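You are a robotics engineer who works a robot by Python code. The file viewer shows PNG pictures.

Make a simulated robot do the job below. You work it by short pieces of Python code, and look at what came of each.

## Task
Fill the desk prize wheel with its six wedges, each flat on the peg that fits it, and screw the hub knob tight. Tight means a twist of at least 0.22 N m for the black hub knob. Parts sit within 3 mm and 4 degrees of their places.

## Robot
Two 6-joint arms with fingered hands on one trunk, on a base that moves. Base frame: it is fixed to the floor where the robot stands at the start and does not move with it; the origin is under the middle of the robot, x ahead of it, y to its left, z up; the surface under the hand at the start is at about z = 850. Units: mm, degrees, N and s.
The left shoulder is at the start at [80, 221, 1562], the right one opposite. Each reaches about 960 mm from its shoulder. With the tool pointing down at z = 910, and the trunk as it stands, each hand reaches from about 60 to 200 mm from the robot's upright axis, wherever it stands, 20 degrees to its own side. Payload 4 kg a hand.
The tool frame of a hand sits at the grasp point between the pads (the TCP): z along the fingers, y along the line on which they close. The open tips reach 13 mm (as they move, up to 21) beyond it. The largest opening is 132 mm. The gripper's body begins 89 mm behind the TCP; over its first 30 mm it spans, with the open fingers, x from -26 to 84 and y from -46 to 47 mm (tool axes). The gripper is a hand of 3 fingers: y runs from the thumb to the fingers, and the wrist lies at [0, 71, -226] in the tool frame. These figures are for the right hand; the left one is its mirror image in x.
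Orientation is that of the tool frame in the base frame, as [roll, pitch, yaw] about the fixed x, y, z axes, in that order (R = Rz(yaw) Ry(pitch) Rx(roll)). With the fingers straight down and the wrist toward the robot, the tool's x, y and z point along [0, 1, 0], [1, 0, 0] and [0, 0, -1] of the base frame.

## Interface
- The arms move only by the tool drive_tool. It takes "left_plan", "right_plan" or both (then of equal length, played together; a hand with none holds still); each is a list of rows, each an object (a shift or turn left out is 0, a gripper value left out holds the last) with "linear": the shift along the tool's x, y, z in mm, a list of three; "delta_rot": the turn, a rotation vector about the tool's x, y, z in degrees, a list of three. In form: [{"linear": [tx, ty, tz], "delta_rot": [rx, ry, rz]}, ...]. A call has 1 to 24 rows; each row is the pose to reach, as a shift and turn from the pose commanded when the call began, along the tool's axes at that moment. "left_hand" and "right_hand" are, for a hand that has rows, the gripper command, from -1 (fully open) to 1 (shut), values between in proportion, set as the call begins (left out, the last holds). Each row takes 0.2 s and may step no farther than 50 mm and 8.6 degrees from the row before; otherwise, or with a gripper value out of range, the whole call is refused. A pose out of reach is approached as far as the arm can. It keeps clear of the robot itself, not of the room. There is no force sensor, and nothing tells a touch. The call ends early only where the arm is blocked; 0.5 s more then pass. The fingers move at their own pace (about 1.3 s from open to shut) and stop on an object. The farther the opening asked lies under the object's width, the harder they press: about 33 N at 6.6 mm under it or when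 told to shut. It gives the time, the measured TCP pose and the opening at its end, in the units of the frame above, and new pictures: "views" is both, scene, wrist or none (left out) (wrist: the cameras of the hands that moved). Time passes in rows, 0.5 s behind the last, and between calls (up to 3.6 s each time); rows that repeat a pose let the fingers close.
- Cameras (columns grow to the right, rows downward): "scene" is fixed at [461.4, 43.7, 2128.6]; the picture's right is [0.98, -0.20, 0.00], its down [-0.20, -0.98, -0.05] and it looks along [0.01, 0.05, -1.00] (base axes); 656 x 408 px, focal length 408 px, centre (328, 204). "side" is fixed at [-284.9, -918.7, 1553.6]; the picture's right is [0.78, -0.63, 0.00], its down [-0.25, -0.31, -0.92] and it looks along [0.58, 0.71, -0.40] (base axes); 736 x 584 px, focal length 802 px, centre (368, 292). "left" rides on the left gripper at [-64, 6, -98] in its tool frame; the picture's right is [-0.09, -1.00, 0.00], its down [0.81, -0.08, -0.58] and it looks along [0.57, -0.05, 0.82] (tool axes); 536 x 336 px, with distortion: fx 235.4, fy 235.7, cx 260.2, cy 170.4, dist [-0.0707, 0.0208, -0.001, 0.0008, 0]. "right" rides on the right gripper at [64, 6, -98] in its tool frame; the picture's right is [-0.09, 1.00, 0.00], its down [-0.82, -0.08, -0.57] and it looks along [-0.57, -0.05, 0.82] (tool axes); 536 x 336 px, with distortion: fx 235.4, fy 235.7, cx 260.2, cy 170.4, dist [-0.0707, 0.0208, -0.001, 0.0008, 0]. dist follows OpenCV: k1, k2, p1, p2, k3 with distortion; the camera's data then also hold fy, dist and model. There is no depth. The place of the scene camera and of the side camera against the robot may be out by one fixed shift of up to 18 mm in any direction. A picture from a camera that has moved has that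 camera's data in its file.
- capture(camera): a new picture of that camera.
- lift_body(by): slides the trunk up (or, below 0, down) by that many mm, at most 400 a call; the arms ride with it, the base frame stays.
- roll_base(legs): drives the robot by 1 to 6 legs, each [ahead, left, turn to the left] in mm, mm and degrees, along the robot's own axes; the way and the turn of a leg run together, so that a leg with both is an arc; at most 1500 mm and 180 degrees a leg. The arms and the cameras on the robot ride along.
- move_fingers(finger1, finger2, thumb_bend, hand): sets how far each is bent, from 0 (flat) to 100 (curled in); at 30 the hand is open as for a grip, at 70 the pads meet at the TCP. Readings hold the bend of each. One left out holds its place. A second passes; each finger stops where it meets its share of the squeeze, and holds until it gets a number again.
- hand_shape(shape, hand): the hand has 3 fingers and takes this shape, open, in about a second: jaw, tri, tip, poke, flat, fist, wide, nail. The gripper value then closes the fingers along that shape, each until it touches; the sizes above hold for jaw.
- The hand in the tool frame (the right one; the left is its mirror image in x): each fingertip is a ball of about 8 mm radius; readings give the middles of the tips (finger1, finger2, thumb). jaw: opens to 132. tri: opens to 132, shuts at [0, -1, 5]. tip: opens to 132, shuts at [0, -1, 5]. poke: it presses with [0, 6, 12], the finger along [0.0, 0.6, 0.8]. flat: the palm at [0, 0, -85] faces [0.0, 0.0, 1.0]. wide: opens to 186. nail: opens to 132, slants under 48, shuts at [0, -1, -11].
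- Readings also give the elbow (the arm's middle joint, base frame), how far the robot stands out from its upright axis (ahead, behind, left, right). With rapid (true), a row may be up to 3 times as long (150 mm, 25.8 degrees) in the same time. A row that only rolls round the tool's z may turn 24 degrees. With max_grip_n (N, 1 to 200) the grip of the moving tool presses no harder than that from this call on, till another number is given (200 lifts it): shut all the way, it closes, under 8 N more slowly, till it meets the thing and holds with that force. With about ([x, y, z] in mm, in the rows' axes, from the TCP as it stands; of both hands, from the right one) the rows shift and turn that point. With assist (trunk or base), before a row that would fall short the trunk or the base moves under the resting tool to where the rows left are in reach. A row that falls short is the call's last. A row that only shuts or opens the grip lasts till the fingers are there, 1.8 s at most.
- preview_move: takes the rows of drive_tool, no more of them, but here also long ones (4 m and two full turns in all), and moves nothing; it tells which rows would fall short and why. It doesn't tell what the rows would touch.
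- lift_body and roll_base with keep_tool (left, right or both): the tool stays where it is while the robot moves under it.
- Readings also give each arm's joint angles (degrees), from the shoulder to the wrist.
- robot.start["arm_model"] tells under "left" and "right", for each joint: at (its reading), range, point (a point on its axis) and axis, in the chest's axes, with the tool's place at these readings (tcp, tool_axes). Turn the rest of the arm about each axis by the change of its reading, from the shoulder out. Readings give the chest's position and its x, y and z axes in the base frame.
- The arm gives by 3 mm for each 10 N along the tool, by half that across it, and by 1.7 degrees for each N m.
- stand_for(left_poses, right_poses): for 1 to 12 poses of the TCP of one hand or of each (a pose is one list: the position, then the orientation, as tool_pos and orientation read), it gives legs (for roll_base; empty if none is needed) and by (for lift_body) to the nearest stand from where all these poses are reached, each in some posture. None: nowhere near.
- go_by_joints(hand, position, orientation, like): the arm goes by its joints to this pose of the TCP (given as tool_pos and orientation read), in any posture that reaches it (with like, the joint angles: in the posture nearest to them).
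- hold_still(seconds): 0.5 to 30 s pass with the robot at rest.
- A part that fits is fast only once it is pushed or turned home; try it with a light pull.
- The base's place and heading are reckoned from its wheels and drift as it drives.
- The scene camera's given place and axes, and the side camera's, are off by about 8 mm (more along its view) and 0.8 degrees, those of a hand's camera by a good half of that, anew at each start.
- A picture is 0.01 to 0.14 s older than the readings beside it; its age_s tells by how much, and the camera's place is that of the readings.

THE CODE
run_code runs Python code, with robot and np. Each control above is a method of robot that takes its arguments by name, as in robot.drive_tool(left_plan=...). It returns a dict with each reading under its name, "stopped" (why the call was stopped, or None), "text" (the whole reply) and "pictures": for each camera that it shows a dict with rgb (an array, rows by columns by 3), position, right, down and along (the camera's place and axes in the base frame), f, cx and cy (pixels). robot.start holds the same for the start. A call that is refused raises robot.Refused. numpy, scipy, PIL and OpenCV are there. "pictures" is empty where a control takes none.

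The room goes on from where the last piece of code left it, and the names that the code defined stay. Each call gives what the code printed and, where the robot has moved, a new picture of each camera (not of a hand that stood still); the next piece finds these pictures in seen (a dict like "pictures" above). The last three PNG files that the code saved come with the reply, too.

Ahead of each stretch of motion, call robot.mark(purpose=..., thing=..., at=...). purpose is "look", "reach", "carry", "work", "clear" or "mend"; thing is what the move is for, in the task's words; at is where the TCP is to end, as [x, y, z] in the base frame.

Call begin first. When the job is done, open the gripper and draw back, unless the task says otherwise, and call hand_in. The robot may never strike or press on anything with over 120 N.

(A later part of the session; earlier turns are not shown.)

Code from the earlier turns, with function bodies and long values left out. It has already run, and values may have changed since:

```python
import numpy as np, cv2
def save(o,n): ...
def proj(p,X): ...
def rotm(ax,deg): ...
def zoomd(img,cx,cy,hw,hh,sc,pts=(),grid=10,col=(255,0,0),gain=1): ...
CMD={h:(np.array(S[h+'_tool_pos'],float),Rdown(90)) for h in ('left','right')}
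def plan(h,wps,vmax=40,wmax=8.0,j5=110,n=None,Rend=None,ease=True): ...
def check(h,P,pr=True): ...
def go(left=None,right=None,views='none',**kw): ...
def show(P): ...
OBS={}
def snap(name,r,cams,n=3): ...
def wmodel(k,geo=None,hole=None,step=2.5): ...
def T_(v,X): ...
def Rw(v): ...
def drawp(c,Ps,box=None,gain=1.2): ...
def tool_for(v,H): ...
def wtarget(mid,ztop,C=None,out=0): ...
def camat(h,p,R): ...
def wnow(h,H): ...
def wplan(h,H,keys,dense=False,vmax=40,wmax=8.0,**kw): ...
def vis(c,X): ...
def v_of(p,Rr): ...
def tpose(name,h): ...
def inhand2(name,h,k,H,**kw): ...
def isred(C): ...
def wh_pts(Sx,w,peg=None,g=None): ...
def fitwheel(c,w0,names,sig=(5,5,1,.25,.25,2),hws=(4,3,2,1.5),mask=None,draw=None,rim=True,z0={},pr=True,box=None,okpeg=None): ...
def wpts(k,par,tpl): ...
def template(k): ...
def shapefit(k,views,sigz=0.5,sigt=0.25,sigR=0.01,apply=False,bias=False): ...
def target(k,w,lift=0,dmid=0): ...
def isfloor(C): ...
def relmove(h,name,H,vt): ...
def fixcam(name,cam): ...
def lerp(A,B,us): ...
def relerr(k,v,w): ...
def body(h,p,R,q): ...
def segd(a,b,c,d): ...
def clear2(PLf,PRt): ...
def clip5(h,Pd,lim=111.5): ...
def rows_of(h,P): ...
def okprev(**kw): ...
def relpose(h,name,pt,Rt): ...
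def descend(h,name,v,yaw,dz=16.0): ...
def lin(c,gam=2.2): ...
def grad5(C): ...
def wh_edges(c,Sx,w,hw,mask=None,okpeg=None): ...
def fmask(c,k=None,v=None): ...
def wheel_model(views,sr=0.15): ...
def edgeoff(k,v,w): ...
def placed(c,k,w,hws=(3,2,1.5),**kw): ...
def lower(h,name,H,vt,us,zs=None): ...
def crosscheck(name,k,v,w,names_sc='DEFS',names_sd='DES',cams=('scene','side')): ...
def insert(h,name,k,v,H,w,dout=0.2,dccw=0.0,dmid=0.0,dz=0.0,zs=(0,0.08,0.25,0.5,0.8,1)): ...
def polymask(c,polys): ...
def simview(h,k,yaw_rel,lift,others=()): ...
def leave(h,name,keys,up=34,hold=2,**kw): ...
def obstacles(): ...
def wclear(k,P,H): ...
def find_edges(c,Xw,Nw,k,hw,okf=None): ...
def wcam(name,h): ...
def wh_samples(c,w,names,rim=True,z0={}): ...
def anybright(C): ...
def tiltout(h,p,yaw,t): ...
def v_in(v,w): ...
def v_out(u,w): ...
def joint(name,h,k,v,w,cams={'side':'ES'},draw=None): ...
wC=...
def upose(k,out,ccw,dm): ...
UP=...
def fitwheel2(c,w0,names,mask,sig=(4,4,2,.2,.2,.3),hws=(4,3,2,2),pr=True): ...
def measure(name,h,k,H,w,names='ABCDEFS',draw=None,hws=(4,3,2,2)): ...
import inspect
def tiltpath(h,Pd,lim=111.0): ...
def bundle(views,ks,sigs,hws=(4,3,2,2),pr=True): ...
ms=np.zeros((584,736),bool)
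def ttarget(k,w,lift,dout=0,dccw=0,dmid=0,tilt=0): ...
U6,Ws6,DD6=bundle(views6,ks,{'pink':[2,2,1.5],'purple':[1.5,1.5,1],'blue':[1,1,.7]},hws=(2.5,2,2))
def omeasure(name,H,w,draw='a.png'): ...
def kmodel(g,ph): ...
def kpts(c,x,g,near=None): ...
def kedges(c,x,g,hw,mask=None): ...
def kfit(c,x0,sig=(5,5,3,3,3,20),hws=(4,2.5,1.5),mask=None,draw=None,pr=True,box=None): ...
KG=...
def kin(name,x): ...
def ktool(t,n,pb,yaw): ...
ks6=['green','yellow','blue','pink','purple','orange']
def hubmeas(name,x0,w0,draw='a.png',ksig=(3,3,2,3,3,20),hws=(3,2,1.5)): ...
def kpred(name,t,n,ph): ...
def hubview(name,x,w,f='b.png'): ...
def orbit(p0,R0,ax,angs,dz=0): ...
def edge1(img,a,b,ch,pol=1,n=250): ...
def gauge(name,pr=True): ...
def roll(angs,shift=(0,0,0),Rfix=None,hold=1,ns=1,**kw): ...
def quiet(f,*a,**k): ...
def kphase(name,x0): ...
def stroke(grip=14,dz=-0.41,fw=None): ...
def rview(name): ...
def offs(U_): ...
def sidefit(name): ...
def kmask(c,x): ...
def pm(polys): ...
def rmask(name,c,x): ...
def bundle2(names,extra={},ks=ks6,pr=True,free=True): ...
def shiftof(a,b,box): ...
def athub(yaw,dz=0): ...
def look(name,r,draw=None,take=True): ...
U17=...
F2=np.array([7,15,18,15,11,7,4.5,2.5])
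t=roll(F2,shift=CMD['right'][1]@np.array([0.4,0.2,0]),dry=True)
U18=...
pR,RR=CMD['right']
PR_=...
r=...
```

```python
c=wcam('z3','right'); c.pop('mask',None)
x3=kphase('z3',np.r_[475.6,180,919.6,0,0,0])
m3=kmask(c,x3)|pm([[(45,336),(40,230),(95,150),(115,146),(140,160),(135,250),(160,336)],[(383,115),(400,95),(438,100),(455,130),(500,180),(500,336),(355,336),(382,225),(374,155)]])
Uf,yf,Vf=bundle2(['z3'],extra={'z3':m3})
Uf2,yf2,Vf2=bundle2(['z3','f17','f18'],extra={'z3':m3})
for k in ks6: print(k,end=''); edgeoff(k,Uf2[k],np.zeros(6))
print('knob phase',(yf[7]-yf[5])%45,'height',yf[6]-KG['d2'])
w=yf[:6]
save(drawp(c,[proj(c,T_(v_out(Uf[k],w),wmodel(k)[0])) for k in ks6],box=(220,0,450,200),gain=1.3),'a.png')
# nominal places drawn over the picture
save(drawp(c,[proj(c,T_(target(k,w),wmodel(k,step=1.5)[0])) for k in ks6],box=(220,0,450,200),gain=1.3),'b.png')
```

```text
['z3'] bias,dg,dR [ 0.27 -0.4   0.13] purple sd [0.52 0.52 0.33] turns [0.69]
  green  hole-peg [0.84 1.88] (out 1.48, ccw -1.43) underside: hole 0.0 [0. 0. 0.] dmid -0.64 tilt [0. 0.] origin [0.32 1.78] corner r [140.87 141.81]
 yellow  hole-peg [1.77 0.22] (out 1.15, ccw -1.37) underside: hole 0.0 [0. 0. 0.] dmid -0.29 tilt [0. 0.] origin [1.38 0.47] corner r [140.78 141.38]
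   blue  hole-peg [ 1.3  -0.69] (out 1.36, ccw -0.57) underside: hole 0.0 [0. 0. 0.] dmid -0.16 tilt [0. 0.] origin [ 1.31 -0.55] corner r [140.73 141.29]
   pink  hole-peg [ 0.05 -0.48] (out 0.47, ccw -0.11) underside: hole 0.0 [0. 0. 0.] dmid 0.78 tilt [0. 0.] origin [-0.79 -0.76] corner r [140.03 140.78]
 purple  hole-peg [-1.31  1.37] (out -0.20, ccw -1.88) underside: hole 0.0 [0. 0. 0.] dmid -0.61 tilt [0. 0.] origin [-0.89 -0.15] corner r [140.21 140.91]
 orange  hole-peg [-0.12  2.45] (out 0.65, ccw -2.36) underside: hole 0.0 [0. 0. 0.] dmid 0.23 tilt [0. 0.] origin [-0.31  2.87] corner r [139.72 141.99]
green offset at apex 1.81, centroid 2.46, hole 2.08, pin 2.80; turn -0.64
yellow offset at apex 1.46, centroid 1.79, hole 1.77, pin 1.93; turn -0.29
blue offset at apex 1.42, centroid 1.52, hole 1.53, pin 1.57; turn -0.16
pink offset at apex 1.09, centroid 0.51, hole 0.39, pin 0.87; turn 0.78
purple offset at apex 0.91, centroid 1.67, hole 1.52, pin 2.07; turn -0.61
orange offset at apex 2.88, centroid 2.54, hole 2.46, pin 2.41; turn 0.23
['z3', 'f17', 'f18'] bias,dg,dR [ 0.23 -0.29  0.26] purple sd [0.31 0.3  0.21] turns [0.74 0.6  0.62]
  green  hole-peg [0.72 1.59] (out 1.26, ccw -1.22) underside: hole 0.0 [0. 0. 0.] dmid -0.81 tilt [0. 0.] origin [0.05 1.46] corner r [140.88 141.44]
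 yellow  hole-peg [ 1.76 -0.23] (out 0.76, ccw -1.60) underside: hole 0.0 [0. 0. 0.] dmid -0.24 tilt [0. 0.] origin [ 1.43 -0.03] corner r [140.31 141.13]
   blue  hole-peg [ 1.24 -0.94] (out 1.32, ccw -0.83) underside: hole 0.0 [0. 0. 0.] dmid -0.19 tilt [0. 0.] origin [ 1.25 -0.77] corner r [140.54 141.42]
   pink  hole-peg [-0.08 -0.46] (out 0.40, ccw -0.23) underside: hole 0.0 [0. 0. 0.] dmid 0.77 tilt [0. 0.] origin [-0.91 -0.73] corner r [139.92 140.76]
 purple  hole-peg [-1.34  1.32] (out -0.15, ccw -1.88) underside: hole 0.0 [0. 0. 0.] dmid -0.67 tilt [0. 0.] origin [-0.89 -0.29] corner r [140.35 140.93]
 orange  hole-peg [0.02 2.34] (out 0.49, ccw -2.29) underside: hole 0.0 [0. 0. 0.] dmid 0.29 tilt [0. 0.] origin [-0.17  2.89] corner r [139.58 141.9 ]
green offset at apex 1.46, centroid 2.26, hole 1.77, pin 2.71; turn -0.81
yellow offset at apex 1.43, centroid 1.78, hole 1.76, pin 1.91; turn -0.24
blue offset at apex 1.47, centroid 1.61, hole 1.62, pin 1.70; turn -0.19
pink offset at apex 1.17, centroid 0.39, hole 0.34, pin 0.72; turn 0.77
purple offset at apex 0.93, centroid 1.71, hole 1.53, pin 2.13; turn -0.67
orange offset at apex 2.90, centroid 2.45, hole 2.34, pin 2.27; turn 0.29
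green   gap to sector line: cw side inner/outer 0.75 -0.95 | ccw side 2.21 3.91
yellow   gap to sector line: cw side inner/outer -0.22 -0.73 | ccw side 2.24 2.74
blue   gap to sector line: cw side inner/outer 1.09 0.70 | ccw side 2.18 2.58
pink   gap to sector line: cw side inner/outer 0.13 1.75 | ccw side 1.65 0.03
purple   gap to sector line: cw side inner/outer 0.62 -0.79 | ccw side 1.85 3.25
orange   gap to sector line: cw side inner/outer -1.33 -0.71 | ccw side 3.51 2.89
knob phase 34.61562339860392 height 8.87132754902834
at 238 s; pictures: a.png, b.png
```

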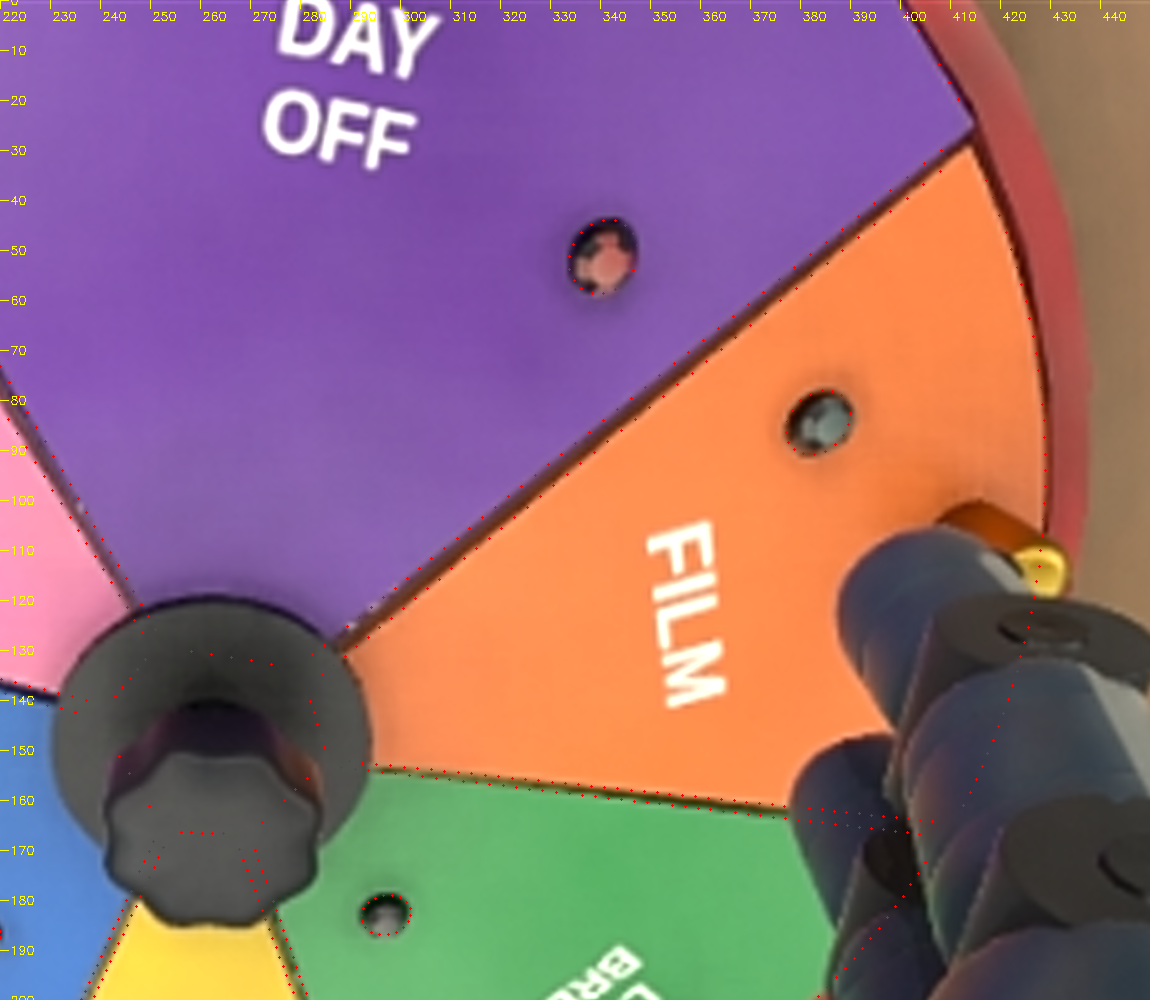

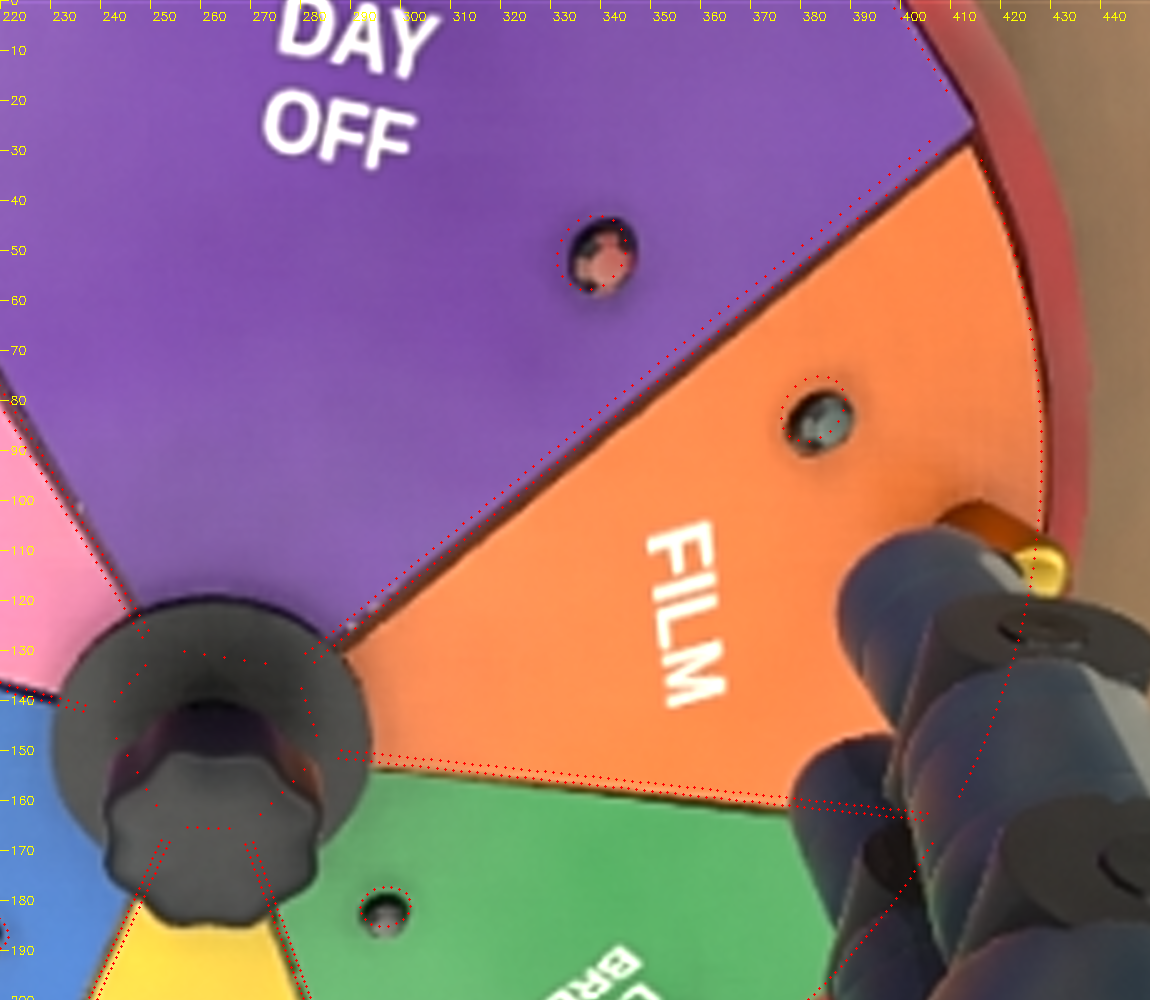

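```python
PR_=plan('right',[(475,60,985,-122),(500,-50,990,-140)],vmax=40)
check('right',PR_); show(PR_)
if okprev(right=PR_):
    robot.mark(purpose='clear',thing='desk prize wheel',at=PR_[-1][0].round(1).tolist())
    r=go(right=PR_)
    snap('z4',r,['right','left','side','scene'],n=6)
    cc=fixcam('z4','scene'); cc['gam']=1.4; u=proj(cc,wC[:3]); save(zoomd(cc,round(u[0]),round(u[1]),60,56,9),'a.png')
    cs=fixcam('z4','side'); save(zoomd(cs,335,335,72,52,11),'b.png')
```

```text
right 7 rows; qmin [ -61.  -28.  104.  -39. -109.  -78.] qmax [ -39.   -8.  122.  -38. -107.  -75.] err 0.0 tilt 0.0 end [ -39.  -28.  122.  -38. -108.  -75.] dq [5. 4. 5. 0. 1. 1.]
460,124,972 y-116 t0 | 467,91,980 y-118 t0 | 475,58,985 y-122 t0 | 483,24,987 y-126 t0 | 490,-9,989 y-132 t0 | 497,-38,989 y-137 t0 | 500,-50,989 y-139 t0
right t 239.5 pos [499.4 -52.  990.9] ori [179.6, 0.0, -140.2] d [-0.6 -2.   0.9] dr [ 0.31  0.26 -0.2 ] open 131.4 q [-38.6, -29.1, 0.0, 122.5, -38.0, -106.7, -74.6] stopped None
at 239 s; pictures: scene, right, side, a.png, b.png
```

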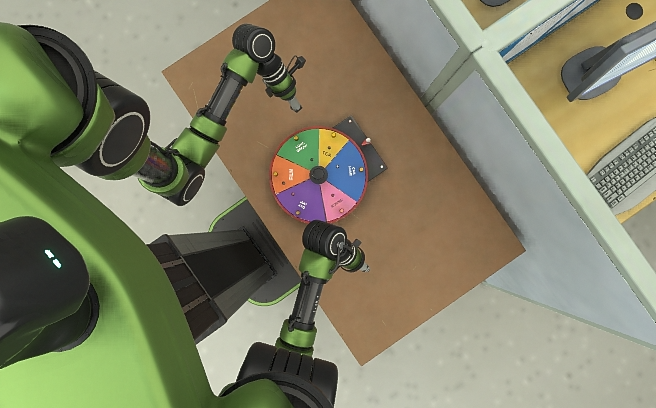

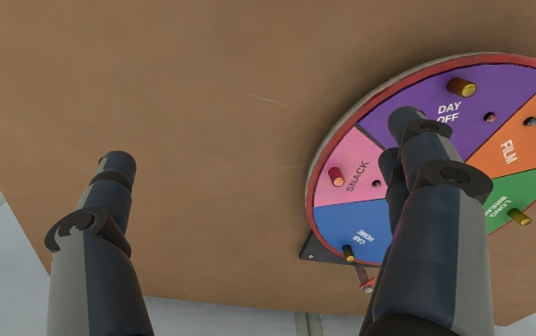

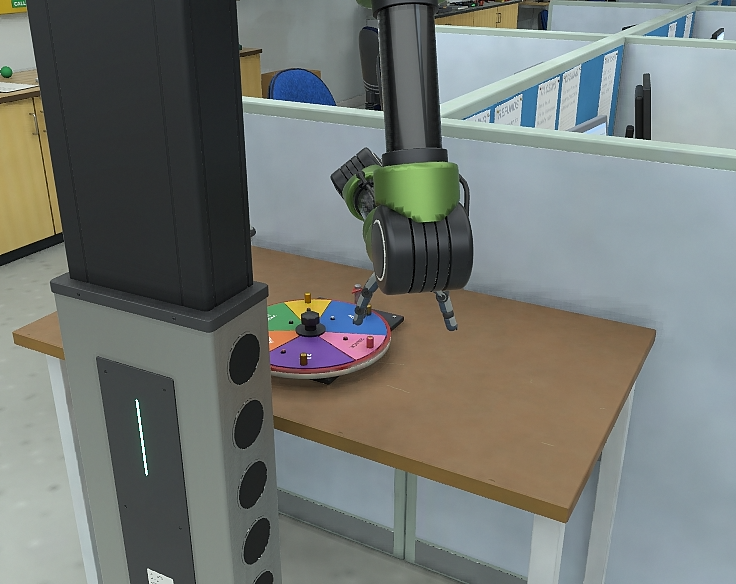

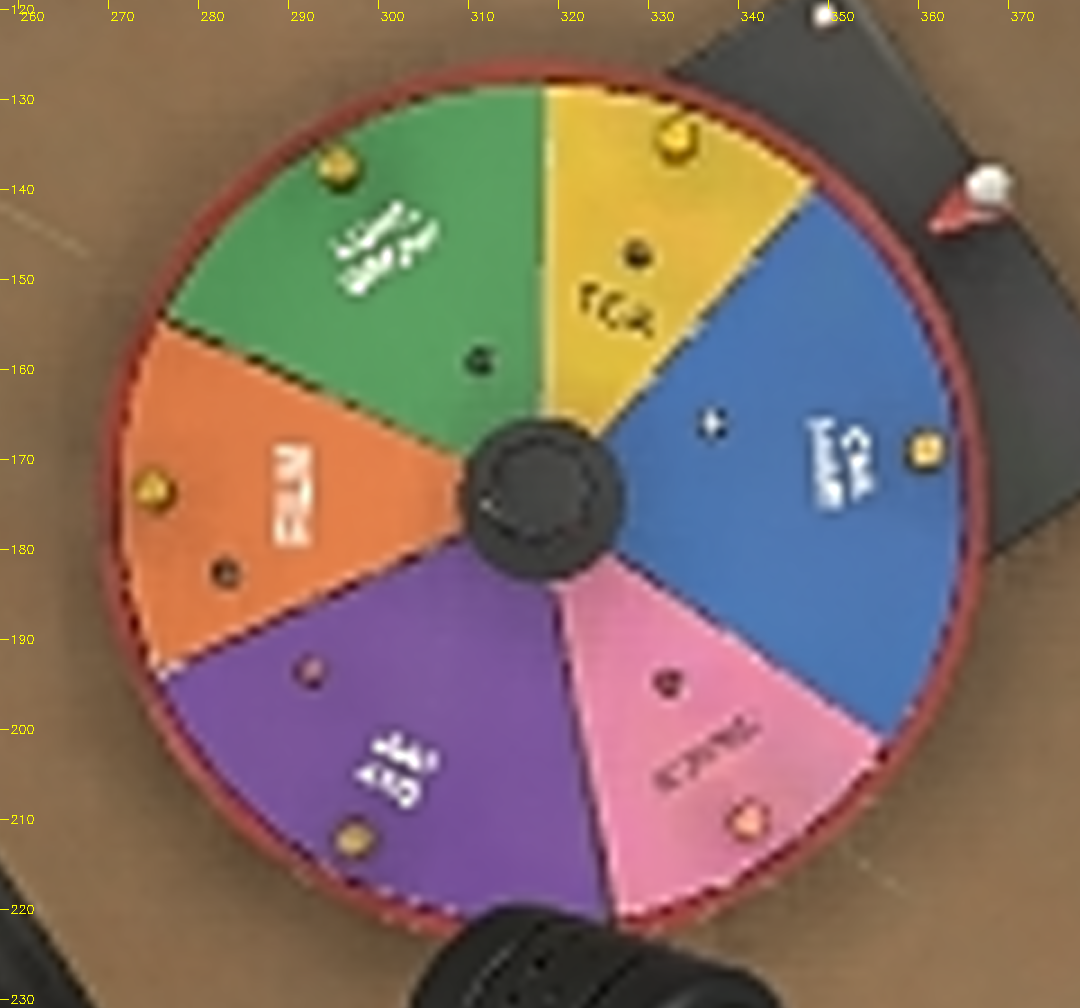

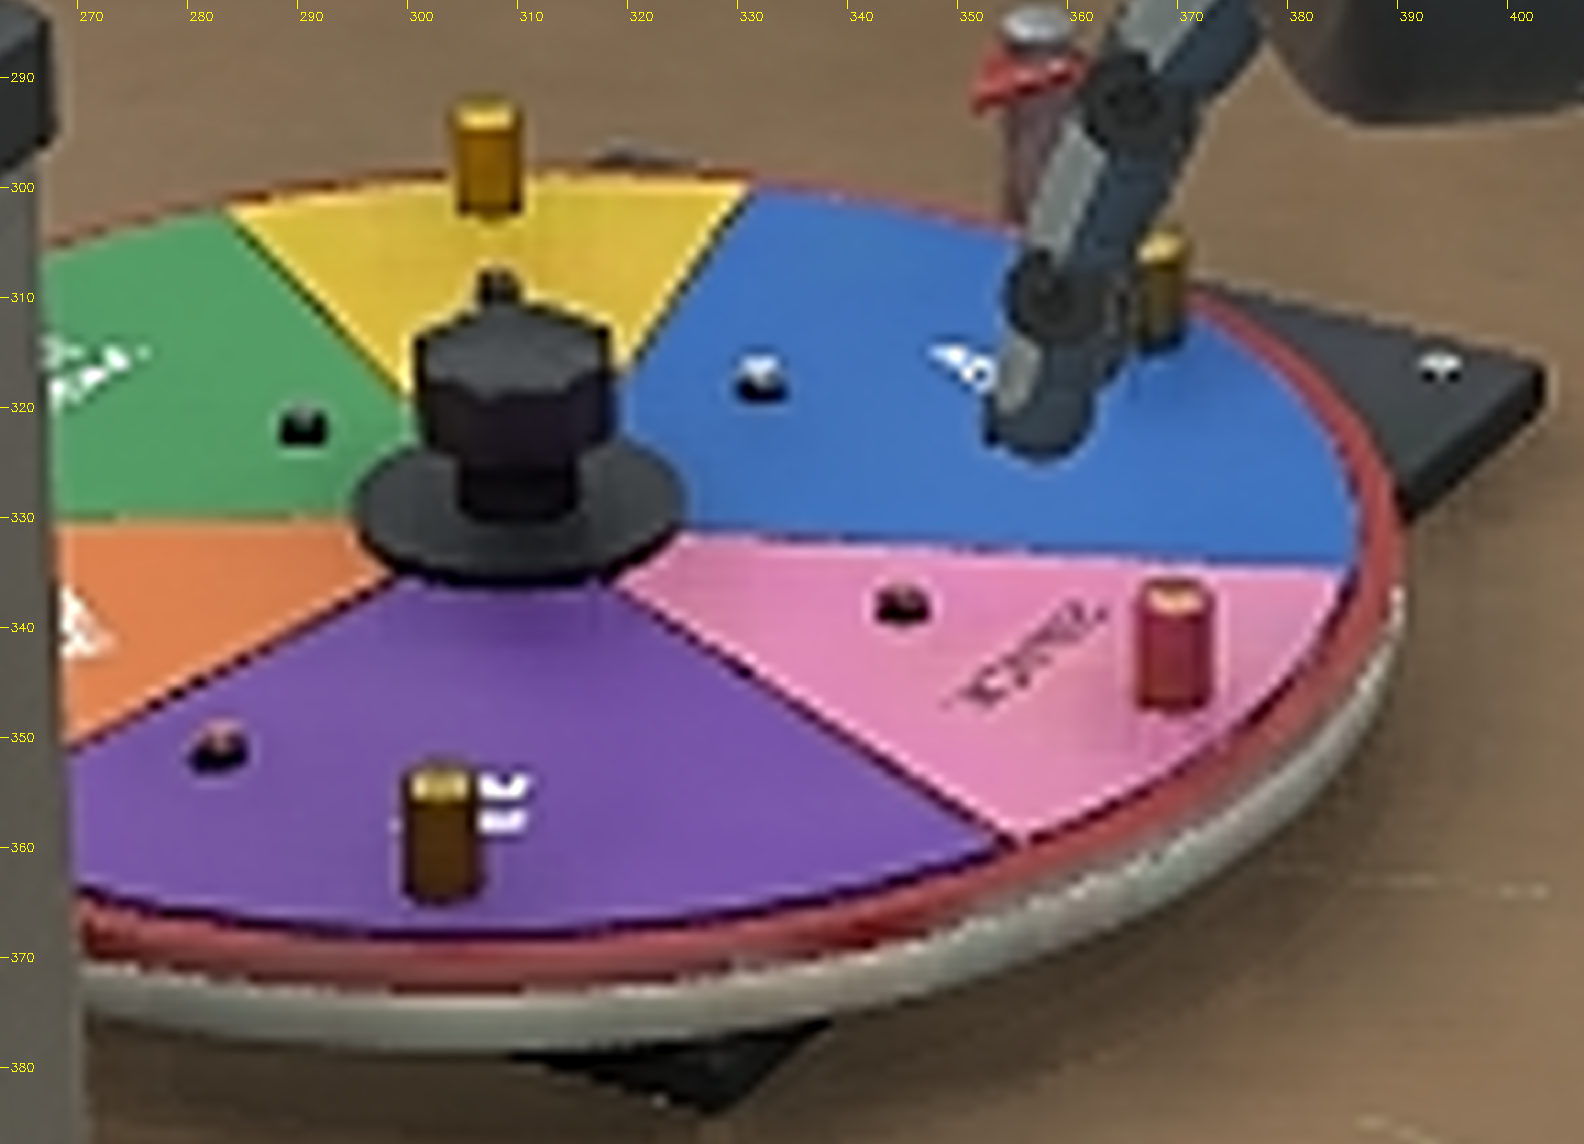

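```python
for k in ks6: UP[k]=target(k,np.zeros(6))*[1,1,0,1,1,1]+[0,0,7.5,0,0,0]
cc=fixcam('z4','scene'); cc['gam']=1.4; mC=np.zeros((408,656),np.uint8); cv2.circle(mC,(318,174),11,1,-1); mC[217:,300:345]=1; mC=mC>0
cs=fixcam('z4','side'); cs['gam']=1.4; mS=ms.copy(); mS[308:338,293:327]=True; mS[280:328,350:378]=True
for vv in ([(cc,Ws6[3],'ABCDEF',mC,[.1,.1,.3,.03,.03,.03],1)],[(cc,Ws6[3],'ABCDEF',mC,[.1,.1,.3,.03,.03,.03],1),(cs,Ws6[2],'ABCDE',mS,[.2,.2,.1,.03,.03,.05],1)]):
    U_,W_,D_=bundle(vv,ks6,{k:[4,4,2] for k in ks6},hws=(1.5,1.5,1.2,1.2),pr=False); print(W_); offs(U_)
    print({k:(T_(U_[k],np.zeros(3))[:2]).round(2).tolist() for k in ks6})
# the right camera again, with the knob's height tied to the wedge tops
def bundle3(names,extra):
    src=inspect.getsource(bundle2).replace('def bundle2','def b_').replace("r=[2*(y-y0)/sg]; b,dg,dR=y[-3:]","r=[2*(y-y0)/sg,(y[6:8*nv:8]-KG['d2']-7.6)/0.02,(y[5:8*nv:8]-0.12)/0.03]; b,dg,dR=y[-3:]")
    exec(src,globals()); return b_(names,extra=extra)
UP.update(Uf2); _=bundle3(['z3','f17','f18'],{'z3':m3})
a=fixcam('s0','scene')['rgb'] if 'scene' in OBS['s0'] else None
save(np.hstack([zoomd(a,340,170,130,130,3),zoomd(cc,340,170,130,130,3)]),'a.png')
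```

```text
[[474.96 179.85 880.99  -0.     0.02   0.14]]
green offset at apex 0.19, centroid 0.95, hole 0.56, pin 1.30; turn -0.54
yellow offset at apex 1.10, centroid 0.48, hole 0.49, pin 0.44; turn 0.50
blue offset at apex 1.96, centroid 1.00, hole 1.36, pin 0.56; turn 0.64
pink offset at apex 1.50, centroid 0.78, hole 0.39, pin 1.56; turn 1.33
purple offset at apex 0.39, centroid 1.71, hole 1.73, pin 2.33; turn 0.89
orange offset at apex 1.75, centroid 0.87, hole 0.62, pin 0.59; turn 0.60
{'green': [0.03, 0.19], 'yellow': [0.63, -0.91], 'blue': [-0.41, -1.91], 'pink': [-1.23, -0.86], 'purple': [0.38, -0.06], 'orange': [-0.1, 1.75]}
[[474.95 179.85 880.95  -0.     0.02   0.14]
 [476.25 181.4  880.6    0.07  -0.06   0.11]]
green offset at apex 0.29, centroid 0.77, hole 0.30, pin 1.22; turn -0.67
yellow offset at apex 0.93, centroid 0.39, hole 0.42, pin 0.24; turn 0.36
blue offset at apex 1.92, centroid 1.21, hole 1.44, pin 0.87; turn 0.47
pink offset at apex 1.45, centroid 0.88, hole 0.48, pin 1.67; turn 1.35
purple offset at apex 0.70, centroid 1.42, hole 1.49, pin 1.75; turn 0.48
orange offset at apex 1.85, centroid 0.93, hole 0.67, pin 0.64; turn 0.63
{'green': [-0.29, -0.03], 'yellow': [0.65, -0.67], 'blue': [-0.13, -1.91], 'pink': [-1.16, -0.87], 'purple': [0.37, -0.59], 'orange': [-0.13, 1.84]}
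['z3', 'f17', 'f18'] bias,dg,dR [ 0.22 -0.28  0.25] purple sd [0.29 0.28 0.2 ] turns [0.7  0.56 0.58]
  green  hole-peg [0.67 1.56] (out 1.24, ccw -1.16) underside: hole 0.0 [0. 0. 0.] dmid -0.77 tilt [0. 0.] origin [0.04 1.44] corner r [140.88 141.41]
 yellow  hole-peg [ 1.69 -0.21] (out 0.73, ccw -1.54) underside: hole 0.0 [0. 0. 0.] dmid -0.20 tilt [0. 0.] origin [ 1.41 -0.04] corner r [140.29 141.1 ]
   blue  hole-peg [ 1.21 -0.91] (out 1.29, ccw -0.80) underside: hole 0.0 [0. 0. 0.] dmid -0.16 tilt [0. 0.] origin [ 1.22 -0.78] corner r [140.52 141.4 ]
   pink  hole-peg [-0.06 -0.44] (out 0.40, ccw -0.20) underside: hole 0.0 [0. 0. 0.] dmid 0.81 tilt [0. 0.] origin [-0.93 -0.74] corner r [139.92 140.77]
 purple  hole-peg [-1.32  1.25] (out -0.10, ccw -1.82) underside: hole 0.0 [0. 0. 0.] dmid -0.63 tilt [0. 0.] origin [-0.9 -0.3] corner r [140.36 140.94]
 orange  hole-peg [0.02 2.25] (out 0.48, ccw -2.20) underside: hole 0.0 [0. 0. 0.] dmid 0.34 tilt [0. 0.] origin [-0.18  2.87] corner r [139.59 141.89]
green offset at apex 1.44, centroid 2.18, hole 1.72, pin 2.61; turn -0.77
yellow offset at apex 1.41, centroid 1.71, hole 1.69, pin 1.82; turn -0.20
blue offset at apex 1.45, centroid 1.57, hole 1.57, pin 1.64; turn -0.16
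pink offset at apex 1.19, centroid 0.41, hole 0.33, pin 0.77; turn 0.81
purple offset at apex 0.95, centroid 1.67, hole 1.48, pin 2.06; turn -0.63
orange offset at apex 2.88, centroid 2.37, hole 2.25, pin 2.17; turn 0.34
at 239 s; pictures: a.png
```

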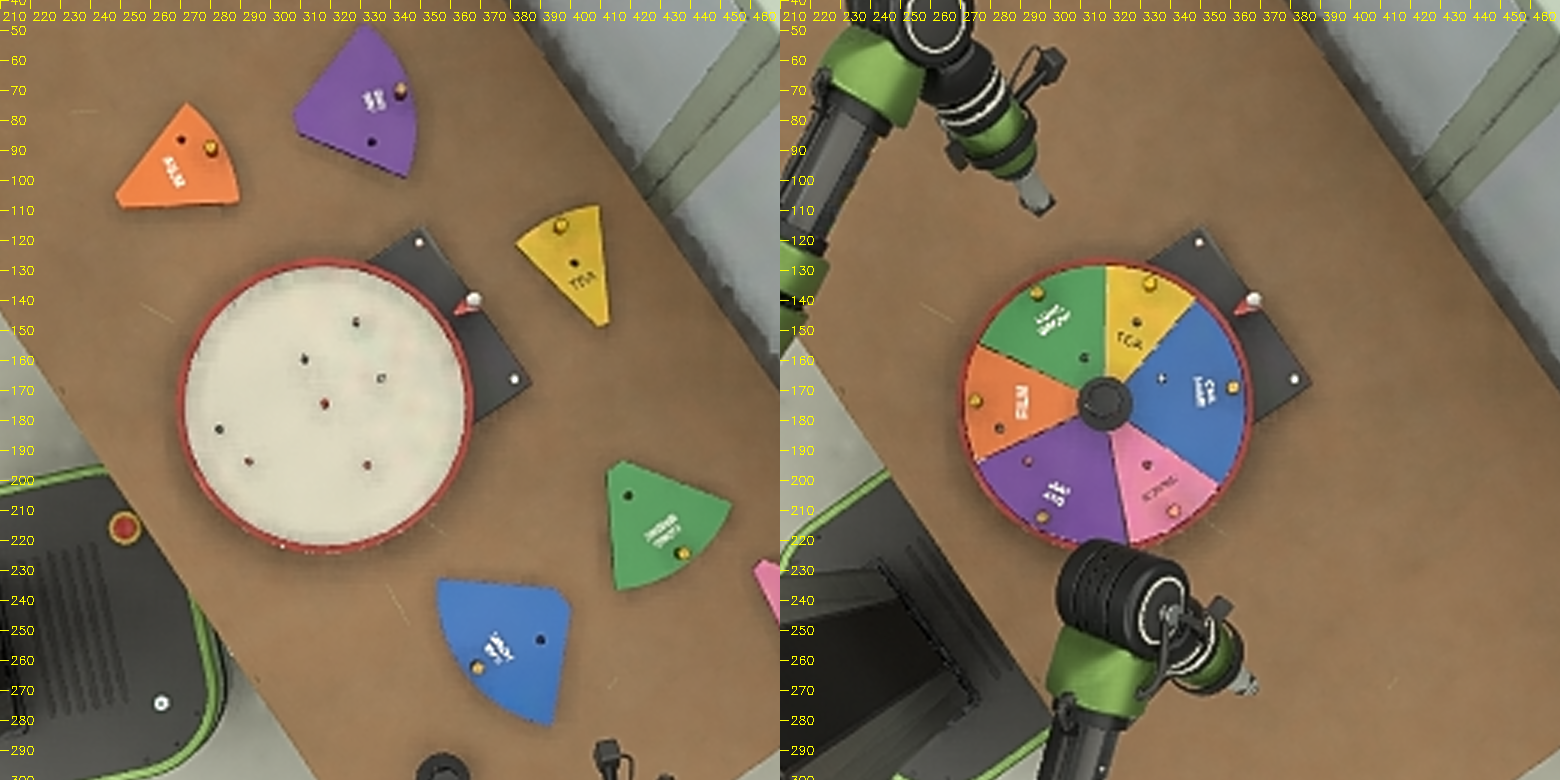

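Request:
hand_in()

```text
Handed in.
```

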